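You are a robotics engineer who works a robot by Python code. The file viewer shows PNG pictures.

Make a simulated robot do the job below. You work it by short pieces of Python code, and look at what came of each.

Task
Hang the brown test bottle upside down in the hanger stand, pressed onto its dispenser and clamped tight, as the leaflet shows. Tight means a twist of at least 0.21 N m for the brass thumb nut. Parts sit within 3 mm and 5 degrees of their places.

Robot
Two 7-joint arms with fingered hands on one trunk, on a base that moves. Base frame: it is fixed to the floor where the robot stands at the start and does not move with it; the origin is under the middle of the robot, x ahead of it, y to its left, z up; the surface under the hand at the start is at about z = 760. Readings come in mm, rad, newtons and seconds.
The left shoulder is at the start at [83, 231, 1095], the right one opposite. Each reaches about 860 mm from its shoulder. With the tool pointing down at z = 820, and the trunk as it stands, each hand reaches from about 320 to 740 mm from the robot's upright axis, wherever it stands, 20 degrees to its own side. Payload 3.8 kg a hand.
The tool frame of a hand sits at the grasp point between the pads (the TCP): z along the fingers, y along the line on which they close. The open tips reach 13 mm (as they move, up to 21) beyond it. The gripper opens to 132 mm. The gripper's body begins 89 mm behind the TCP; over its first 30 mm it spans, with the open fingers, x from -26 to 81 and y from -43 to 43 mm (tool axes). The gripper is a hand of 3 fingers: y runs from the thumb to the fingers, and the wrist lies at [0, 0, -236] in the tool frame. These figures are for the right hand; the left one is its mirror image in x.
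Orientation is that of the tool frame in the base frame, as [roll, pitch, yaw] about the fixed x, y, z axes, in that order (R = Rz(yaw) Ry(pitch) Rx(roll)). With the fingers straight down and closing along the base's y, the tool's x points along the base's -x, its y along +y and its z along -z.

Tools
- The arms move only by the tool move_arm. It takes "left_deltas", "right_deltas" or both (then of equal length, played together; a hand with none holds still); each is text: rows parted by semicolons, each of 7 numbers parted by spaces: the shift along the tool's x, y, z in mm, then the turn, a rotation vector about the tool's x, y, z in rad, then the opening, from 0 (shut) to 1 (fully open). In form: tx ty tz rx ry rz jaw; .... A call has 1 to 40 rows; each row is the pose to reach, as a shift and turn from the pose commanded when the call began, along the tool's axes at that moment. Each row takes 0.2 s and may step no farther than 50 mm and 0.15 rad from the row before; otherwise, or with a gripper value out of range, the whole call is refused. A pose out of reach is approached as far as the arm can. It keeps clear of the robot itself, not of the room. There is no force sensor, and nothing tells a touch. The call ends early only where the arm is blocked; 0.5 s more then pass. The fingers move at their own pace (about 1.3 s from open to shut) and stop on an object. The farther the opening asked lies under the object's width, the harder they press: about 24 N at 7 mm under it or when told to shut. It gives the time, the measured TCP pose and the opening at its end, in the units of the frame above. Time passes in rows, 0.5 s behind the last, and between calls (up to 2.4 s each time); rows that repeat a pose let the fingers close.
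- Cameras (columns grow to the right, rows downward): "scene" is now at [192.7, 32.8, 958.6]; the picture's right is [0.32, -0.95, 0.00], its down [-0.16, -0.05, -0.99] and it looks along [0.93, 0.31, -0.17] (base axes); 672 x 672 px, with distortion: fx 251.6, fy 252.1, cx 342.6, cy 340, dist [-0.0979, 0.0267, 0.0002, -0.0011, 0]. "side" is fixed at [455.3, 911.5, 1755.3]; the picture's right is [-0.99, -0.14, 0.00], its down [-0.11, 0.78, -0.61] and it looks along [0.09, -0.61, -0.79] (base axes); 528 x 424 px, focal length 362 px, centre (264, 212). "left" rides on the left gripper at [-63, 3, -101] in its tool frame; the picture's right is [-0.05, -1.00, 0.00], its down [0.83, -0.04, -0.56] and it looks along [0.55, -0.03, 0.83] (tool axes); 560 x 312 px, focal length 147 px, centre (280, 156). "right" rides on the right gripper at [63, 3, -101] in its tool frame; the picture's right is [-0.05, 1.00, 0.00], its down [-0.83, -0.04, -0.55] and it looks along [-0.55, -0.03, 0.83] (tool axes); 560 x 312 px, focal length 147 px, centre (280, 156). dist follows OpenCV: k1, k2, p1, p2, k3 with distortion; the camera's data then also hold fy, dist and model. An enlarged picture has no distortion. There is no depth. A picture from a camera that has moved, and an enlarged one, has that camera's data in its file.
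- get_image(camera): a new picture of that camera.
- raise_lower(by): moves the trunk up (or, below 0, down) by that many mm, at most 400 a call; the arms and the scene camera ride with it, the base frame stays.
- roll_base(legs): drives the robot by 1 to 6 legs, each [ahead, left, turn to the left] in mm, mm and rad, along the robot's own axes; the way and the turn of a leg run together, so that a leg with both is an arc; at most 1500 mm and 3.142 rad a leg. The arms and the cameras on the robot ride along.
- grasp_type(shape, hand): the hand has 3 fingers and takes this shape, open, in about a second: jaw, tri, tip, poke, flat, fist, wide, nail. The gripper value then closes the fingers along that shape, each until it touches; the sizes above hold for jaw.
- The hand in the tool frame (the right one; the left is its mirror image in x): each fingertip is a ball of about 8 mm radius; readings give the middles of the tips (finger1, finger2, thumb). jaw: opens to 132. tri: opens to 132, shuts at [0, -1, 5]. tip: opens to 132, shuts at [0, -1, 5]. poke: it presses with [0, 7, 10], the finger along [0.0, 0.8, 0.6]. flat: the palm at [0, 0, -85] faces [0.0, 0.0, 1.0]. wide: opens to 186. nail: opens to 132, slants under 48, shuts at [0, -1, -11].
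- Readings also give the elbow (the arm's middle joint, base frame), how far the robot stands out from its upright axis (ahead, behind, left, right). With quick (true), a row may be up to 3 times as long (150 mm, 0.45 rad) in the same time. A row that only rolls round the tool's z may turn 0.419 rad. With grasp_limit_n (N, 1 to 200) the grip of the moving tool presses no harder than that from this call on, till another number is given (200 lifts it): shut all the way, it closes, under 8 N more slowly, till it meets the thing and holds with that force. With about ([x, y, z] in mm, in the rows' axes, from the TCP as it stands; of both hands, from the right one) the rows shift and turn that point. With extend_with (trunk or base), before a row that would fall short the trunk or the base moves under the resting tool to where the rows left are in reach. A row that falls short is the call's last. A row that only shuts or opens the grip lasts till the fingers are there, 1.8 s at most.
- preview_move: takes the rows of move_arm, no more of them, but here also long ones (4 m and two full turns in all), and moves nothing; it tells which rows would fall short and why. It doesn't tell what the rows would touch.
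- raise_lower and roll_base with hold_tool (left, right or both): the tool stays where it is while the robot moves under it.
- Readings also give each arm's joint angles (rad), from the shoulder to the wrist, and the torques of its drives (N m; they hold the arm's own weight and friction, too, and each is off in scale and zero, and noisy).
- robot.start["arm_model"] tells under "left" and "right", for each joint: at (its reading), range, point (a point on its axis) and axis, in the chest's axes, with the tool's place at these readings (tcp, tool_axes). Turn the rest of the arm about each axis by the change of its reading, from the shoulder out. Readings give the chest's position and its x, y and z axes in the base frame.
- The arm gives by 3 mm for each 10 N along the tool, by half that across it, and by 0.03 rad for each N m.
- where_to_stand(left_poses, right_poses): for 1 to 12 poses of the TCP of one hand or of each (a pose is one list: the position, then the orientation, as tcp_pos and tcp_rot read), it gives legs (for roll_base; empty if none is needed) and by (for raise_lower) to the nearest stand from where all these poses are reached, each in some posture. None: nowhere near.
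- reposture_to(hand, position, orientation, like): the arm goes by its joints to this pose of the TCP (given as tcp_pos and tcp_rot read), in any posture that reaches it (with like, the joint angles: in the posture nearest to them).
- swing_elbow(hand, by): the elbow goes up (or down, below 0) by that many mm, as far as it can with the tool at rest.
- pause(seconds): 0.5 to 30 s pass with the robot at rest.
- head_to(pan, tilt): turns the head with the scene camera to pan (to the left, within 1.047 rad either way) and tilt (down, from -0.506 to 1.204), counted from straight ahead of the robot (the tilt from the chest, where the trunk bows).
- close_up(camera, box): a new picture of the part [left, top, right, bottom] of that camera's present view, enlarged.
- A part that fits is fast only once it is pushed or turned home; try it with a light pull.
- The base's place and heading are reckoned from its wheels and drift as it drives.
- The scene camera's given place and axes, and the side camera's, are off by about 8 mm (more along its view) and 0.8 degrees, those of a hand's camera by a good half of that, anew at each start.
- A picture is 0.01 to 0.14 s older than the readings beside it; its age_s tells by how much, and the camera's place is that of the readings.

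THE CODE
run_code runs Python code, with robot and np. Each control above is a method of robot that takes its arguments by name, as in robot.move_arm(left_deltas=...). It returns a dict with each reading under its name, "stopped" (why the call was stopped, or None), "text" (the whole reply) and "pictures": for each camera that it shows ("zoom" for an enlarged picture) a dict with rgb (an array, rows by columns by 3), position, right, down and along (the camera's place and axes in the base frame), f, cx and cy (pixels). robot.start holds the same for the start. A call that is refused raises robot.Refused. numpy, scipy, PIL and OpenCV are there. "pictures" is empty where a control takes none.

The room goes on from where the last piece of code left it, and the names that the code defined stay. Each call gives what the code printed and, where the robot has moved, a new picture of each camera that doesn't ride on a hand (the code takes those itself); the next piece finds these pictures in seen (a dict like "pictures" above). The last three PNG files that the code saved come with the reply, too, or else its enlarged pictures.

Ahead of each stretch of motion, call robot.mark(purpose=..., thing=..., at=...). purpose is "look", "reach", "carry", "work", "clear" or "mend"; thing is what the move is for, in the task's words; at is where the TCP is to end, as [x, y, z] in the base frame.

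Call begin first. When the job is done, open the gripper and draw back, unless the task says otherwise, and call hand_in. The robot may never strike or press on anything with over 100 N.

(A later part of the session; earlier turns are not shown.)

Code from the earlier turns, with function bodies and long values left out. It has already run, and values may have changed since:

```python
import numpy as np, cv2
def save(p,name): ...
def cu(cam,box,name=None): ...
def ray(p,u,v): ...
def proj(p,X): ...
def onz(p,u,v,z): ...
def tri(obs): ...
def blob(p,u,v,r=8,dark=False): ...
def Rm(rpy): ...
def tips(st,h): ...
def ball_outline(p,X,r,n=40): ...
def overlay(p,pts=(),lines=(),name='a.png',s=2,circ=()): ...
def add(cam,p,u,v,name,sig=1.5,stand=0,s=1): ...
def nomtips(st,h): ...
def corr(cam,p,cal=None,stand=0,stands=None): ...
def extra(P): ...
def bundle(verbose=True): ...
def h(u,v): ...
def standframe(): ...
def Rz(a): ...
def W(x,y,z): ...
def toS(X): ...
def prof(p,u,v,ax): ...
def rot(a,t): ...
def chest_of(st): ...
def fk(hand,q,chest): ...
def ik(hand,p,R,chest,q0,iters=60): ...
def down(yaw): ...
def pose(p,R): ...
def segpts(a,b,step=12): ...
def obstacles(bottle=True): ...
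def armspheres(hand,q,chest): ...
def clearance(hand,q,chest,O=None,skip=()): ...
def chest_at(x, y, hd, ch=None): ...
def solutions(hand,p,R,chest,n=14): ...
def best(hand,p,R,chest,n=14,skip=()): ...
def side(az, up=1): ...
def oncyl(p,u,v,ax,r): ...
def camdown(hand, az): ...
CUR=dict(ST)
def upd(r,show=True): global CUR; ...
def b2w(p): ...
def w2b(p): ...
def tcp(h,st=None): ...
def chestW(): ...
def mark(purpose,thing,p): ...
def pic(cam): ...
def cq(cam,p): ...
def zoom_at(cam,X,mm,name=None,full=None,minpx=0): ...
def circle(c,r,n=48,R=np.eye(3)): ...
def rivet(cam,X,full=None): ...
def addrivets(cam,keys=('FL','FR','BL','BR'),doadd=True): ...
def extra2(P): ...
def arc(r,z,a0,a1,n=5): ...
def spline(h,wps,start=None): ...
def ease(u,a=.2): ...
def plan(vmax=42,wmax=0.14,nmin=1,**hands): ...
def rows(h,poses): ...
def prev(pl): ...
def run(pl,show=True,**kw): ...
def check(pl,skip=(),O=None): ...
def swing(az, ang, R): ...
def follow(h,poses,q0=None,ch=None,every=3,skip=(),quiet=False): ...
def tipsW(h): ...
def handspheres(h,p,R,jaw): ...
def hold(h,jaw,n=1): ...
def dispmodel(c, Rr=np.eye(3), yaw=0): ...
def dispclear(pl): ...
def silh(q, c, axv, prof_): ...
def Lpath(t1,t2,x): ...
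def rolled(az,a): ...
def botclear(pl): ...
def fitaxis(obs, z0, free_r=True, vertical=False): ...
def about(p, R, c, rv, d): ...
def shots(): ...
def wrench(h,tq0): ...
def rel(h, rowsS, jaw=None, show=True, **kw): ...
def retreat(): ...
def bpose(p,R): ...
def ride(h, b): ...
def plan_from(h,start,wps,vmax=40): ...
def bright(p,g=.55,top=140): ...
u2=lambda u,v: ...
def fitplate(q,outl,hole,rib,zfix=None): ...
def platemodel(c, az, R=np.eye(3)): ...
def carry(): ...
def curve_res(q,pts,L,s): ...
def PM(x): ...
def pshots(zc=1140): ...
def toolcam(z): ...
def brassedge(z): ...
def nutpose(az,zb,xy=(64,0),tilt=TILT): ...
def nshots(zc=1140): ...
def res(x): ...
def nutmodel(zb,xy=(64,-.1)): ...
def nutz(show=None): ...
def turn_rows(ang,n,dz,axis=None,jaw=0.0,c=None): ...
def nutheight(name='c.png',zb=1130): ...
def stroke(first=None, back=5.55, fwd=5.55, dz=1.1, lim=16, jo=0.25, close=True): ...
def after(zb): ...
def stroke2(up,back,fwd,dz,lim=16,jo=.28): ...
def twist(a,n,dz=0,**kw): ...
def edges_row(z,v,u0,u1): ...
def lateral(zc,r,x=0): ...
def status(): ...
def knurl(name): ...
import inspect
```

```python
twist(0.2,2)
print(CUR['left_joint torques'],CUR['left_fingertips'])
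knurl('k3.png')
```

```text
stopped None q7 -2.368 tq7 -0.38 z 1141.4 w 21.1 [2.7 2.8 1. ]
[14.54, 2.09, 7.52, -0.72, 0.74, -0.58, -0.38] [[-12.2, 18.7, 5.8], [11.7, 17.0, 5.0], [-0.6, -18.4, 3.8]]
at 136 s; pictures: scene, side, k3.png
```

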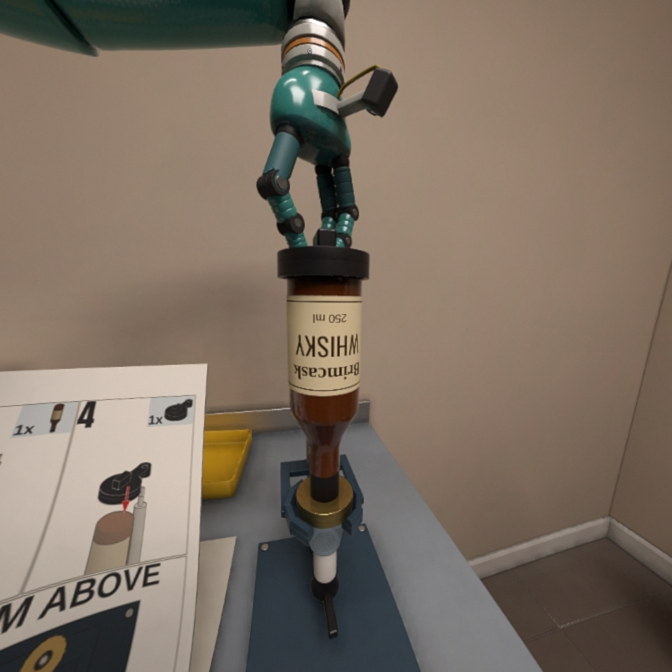

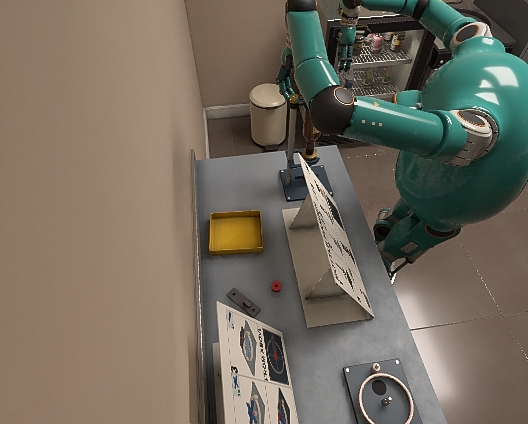

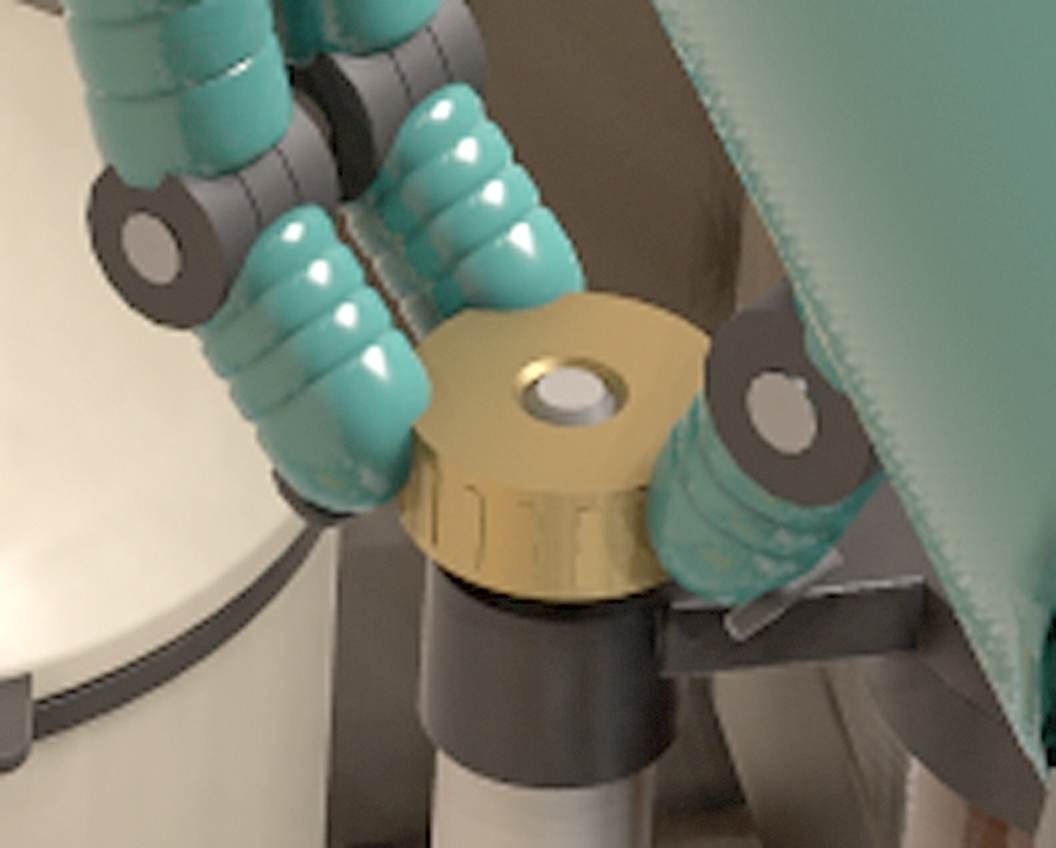

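```python
twist(0.15,1)
print(CUR['left_joint torques'],CUR['left_fingertips'])
status()
knurl('k4.png')
```

```text
stopped None q7 -2.522 tq7 -0.41 z 1141.5 w 21.1 [2.6 4.2 0.2]
[15.29, 1.55, 7.82, -0.78, 0.68, -0.89, -0.41] [[-12.2, 18.7, 5.8], [11.7, 17.0, 5.0], [-0.6, -18.4, 3.8]]
cup (0.1, 34.8) bottle top (-0.55, 28.6) bottle low (-0.9, 28.4) neck (0.65, 14.8)
at 137 s; pictures: scene, side, k4.png
```

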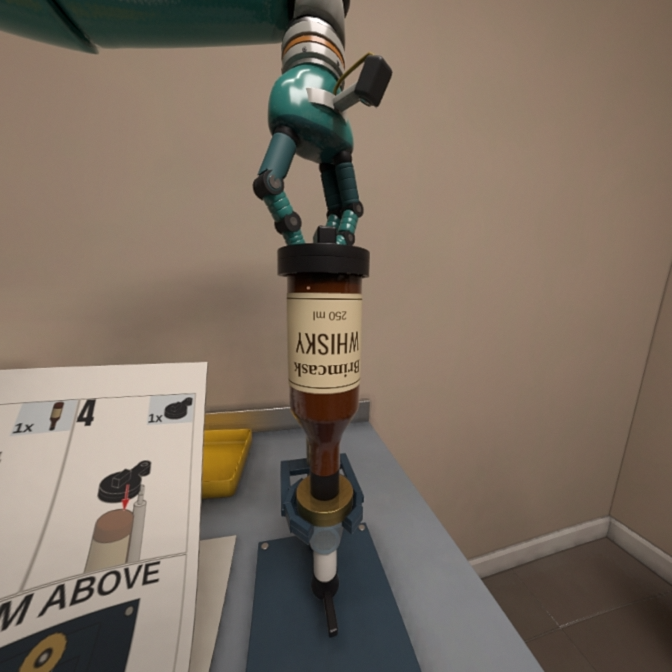

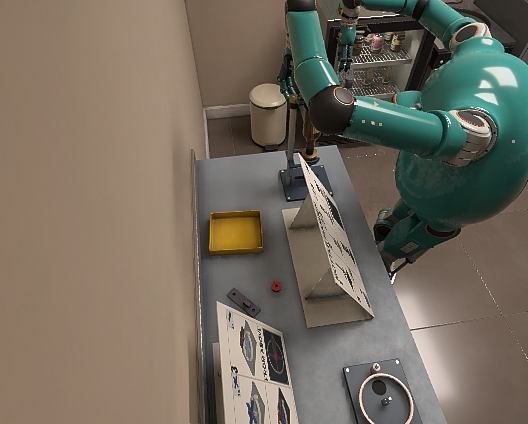

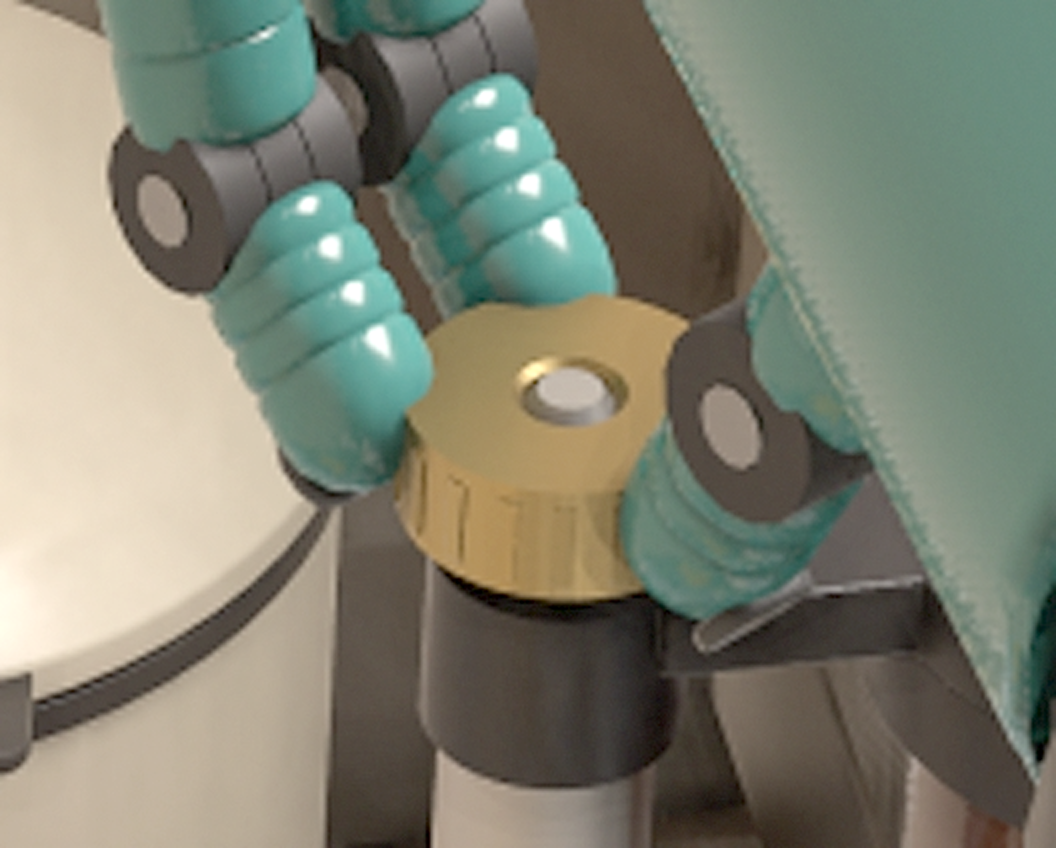

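```python
p,R=tcp('left')
up=np.array([0,0,1.])
pl={'left':[(p,R,.28),(p+12*up,R,.28),(p+32*up,R,.34),(W(58,12,1198),R,.45),(W(48,48,1210),R,.55),(W(36,92,1212),R,.6),(W(26,134,1212),R,.6),(W(20,160,1212),R,.6)]}
print(prev(pl))
```

```text
8 rows: every row is in reach
left 
{'stopped': None, 'text': 'every row is in reach\nleft fingertips at the last pose, as now bent (base frame): [[424.0, 144.0, 1207.0], [438.0, 163.0, 1207.0], [404.0, 178.0, 1208.0]]', 'every row is in reach': '', 'left fingertips at the last pose, as now bent (base frame)': [[424.0, 144.0, 1207.0], [438.0, 163.0, 1207.0], [404.0, 178.0, 1208.0]], 'pictures': {}}
at 137 s; pictures: scene, side
```

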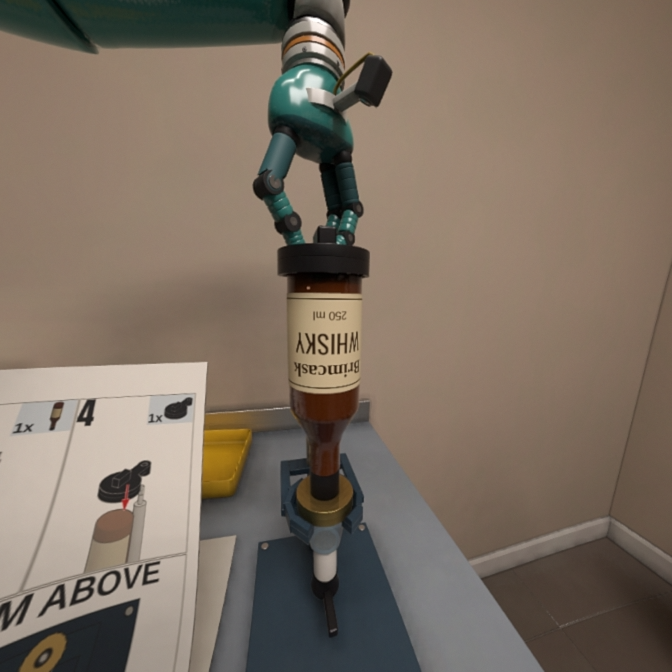

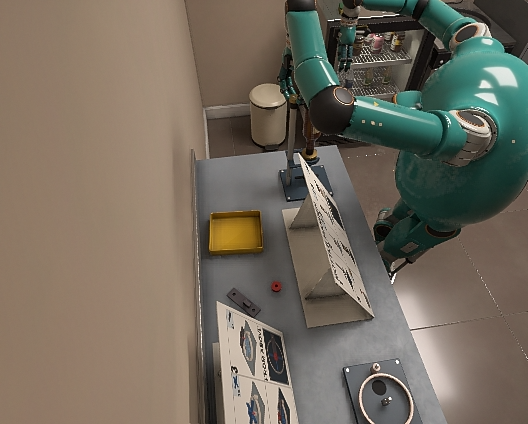

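```python
mark('clear','brass thumb nut',pl['left'][-1][0])
print(rows('left',pl['left']))
run(pl)
print(CUR['left_joint torques'])
status()
knurl('k5.png')
```

```text
0.00 0.00 0.00 0.0000 0.0000 0.0000 0.280; 0.07 -0.07 -12.00 0.0000 0.0000 0.0000 0.280; 0.19 -0.18 -32.00 0.0000 0.0000 0.0000 0.340; 1.70 -11.23 -56.43 0.0000 0.0000 0.0000 0.450; 12.30 -47.15 -68.16 0.0000 0.0000 0.0000 0.550; 25.37 -90.86 -69.84 0.0000 0.0000 0.0000 0.600; 39.06 -131.80 -69.53 0.0000 0.0000 0.0000 0.600; 47.70 -157.05 -69.34 0.0000 0.0000 0.0000 0.600
stopped: None t 139.7
left S [  19.7  158.5 1212.5] z [0.003, 0.002, -1.0] w 78.7 q [1.984, 1.485, -1.124, 1.963, -0.974, 1.911, -2.557] elb [   8.  432. 1336.]
right S [-205.5 -383.6  997. ] z [0.004, 0.002, -1.0] w 55.5 q [1.072, 1.281, -0.654, 1.883, 1.562, -1.798, -1.227] elb [-490. -429. 1168.]
  err left [-0.32 -1.54  0.5 ] [-0.31 -0.06 -0.57]
[9.21, 0.32, 5.26, -2.75, 0.16, 0.1, -0.04]
cup (-0.25, 34.8) bottle top (-0.75, 28.6) bottle low (-0.8, 28.4) neck (0.5, 14.7)
at 140 s; pictures: scene, side, k5.png
```

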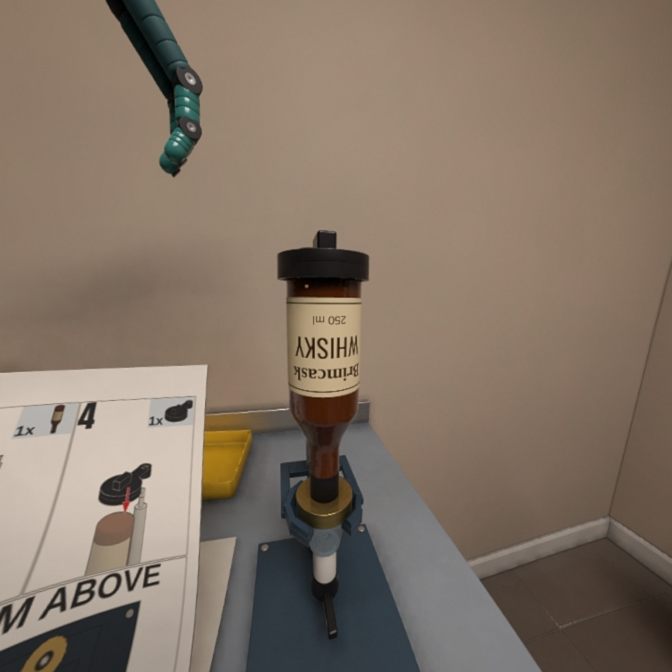

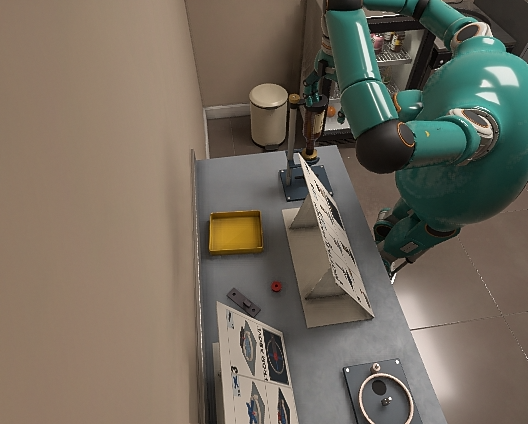

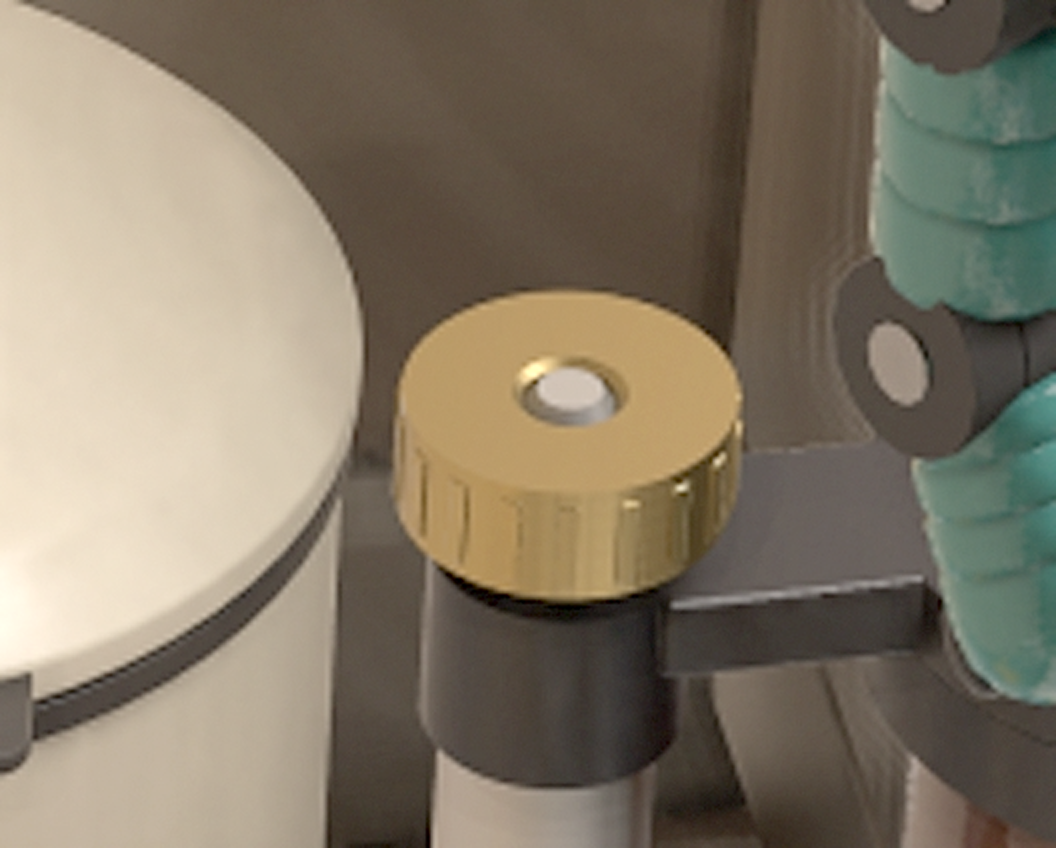

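```python
a=robot.close_up(camera='scene',box=[110,220,550,660])
b=robot.close_up(camera='side',box=[250,85,390,210])
c=robot.close_up(camera='scene',box=[230,450,430,650])
```

```text
at 140 s; pictures: 516_zoom.png, 517_zoom.png, 518_zoom.png
```

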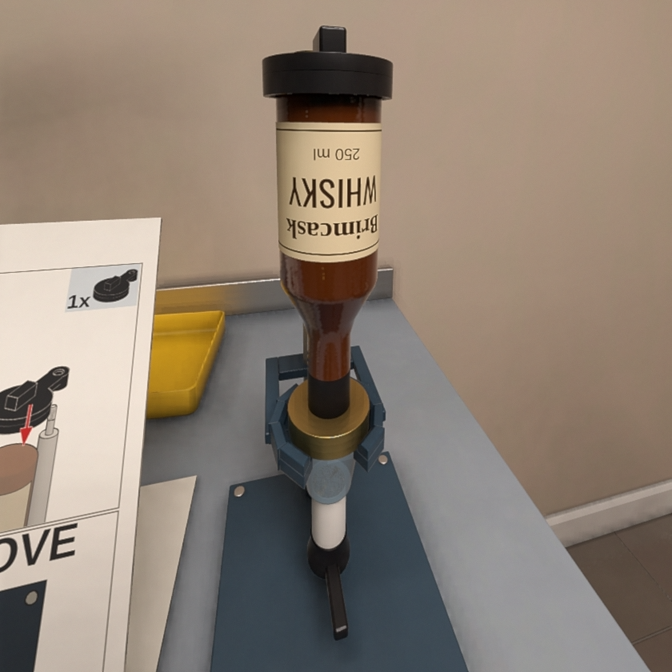

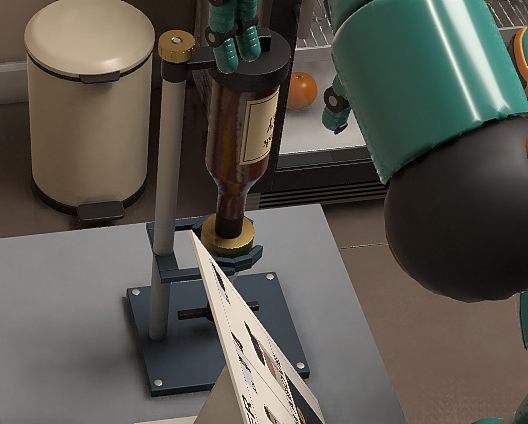

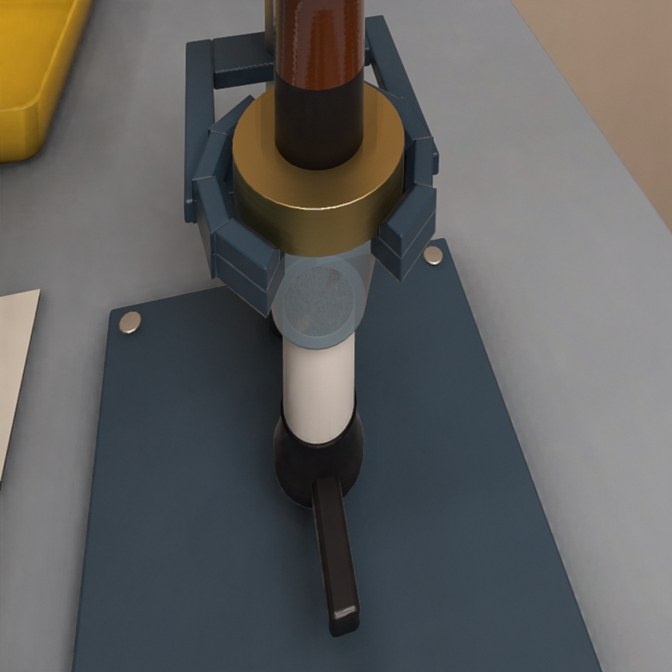

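Request:
hand_in()

```text
Handed in.
```

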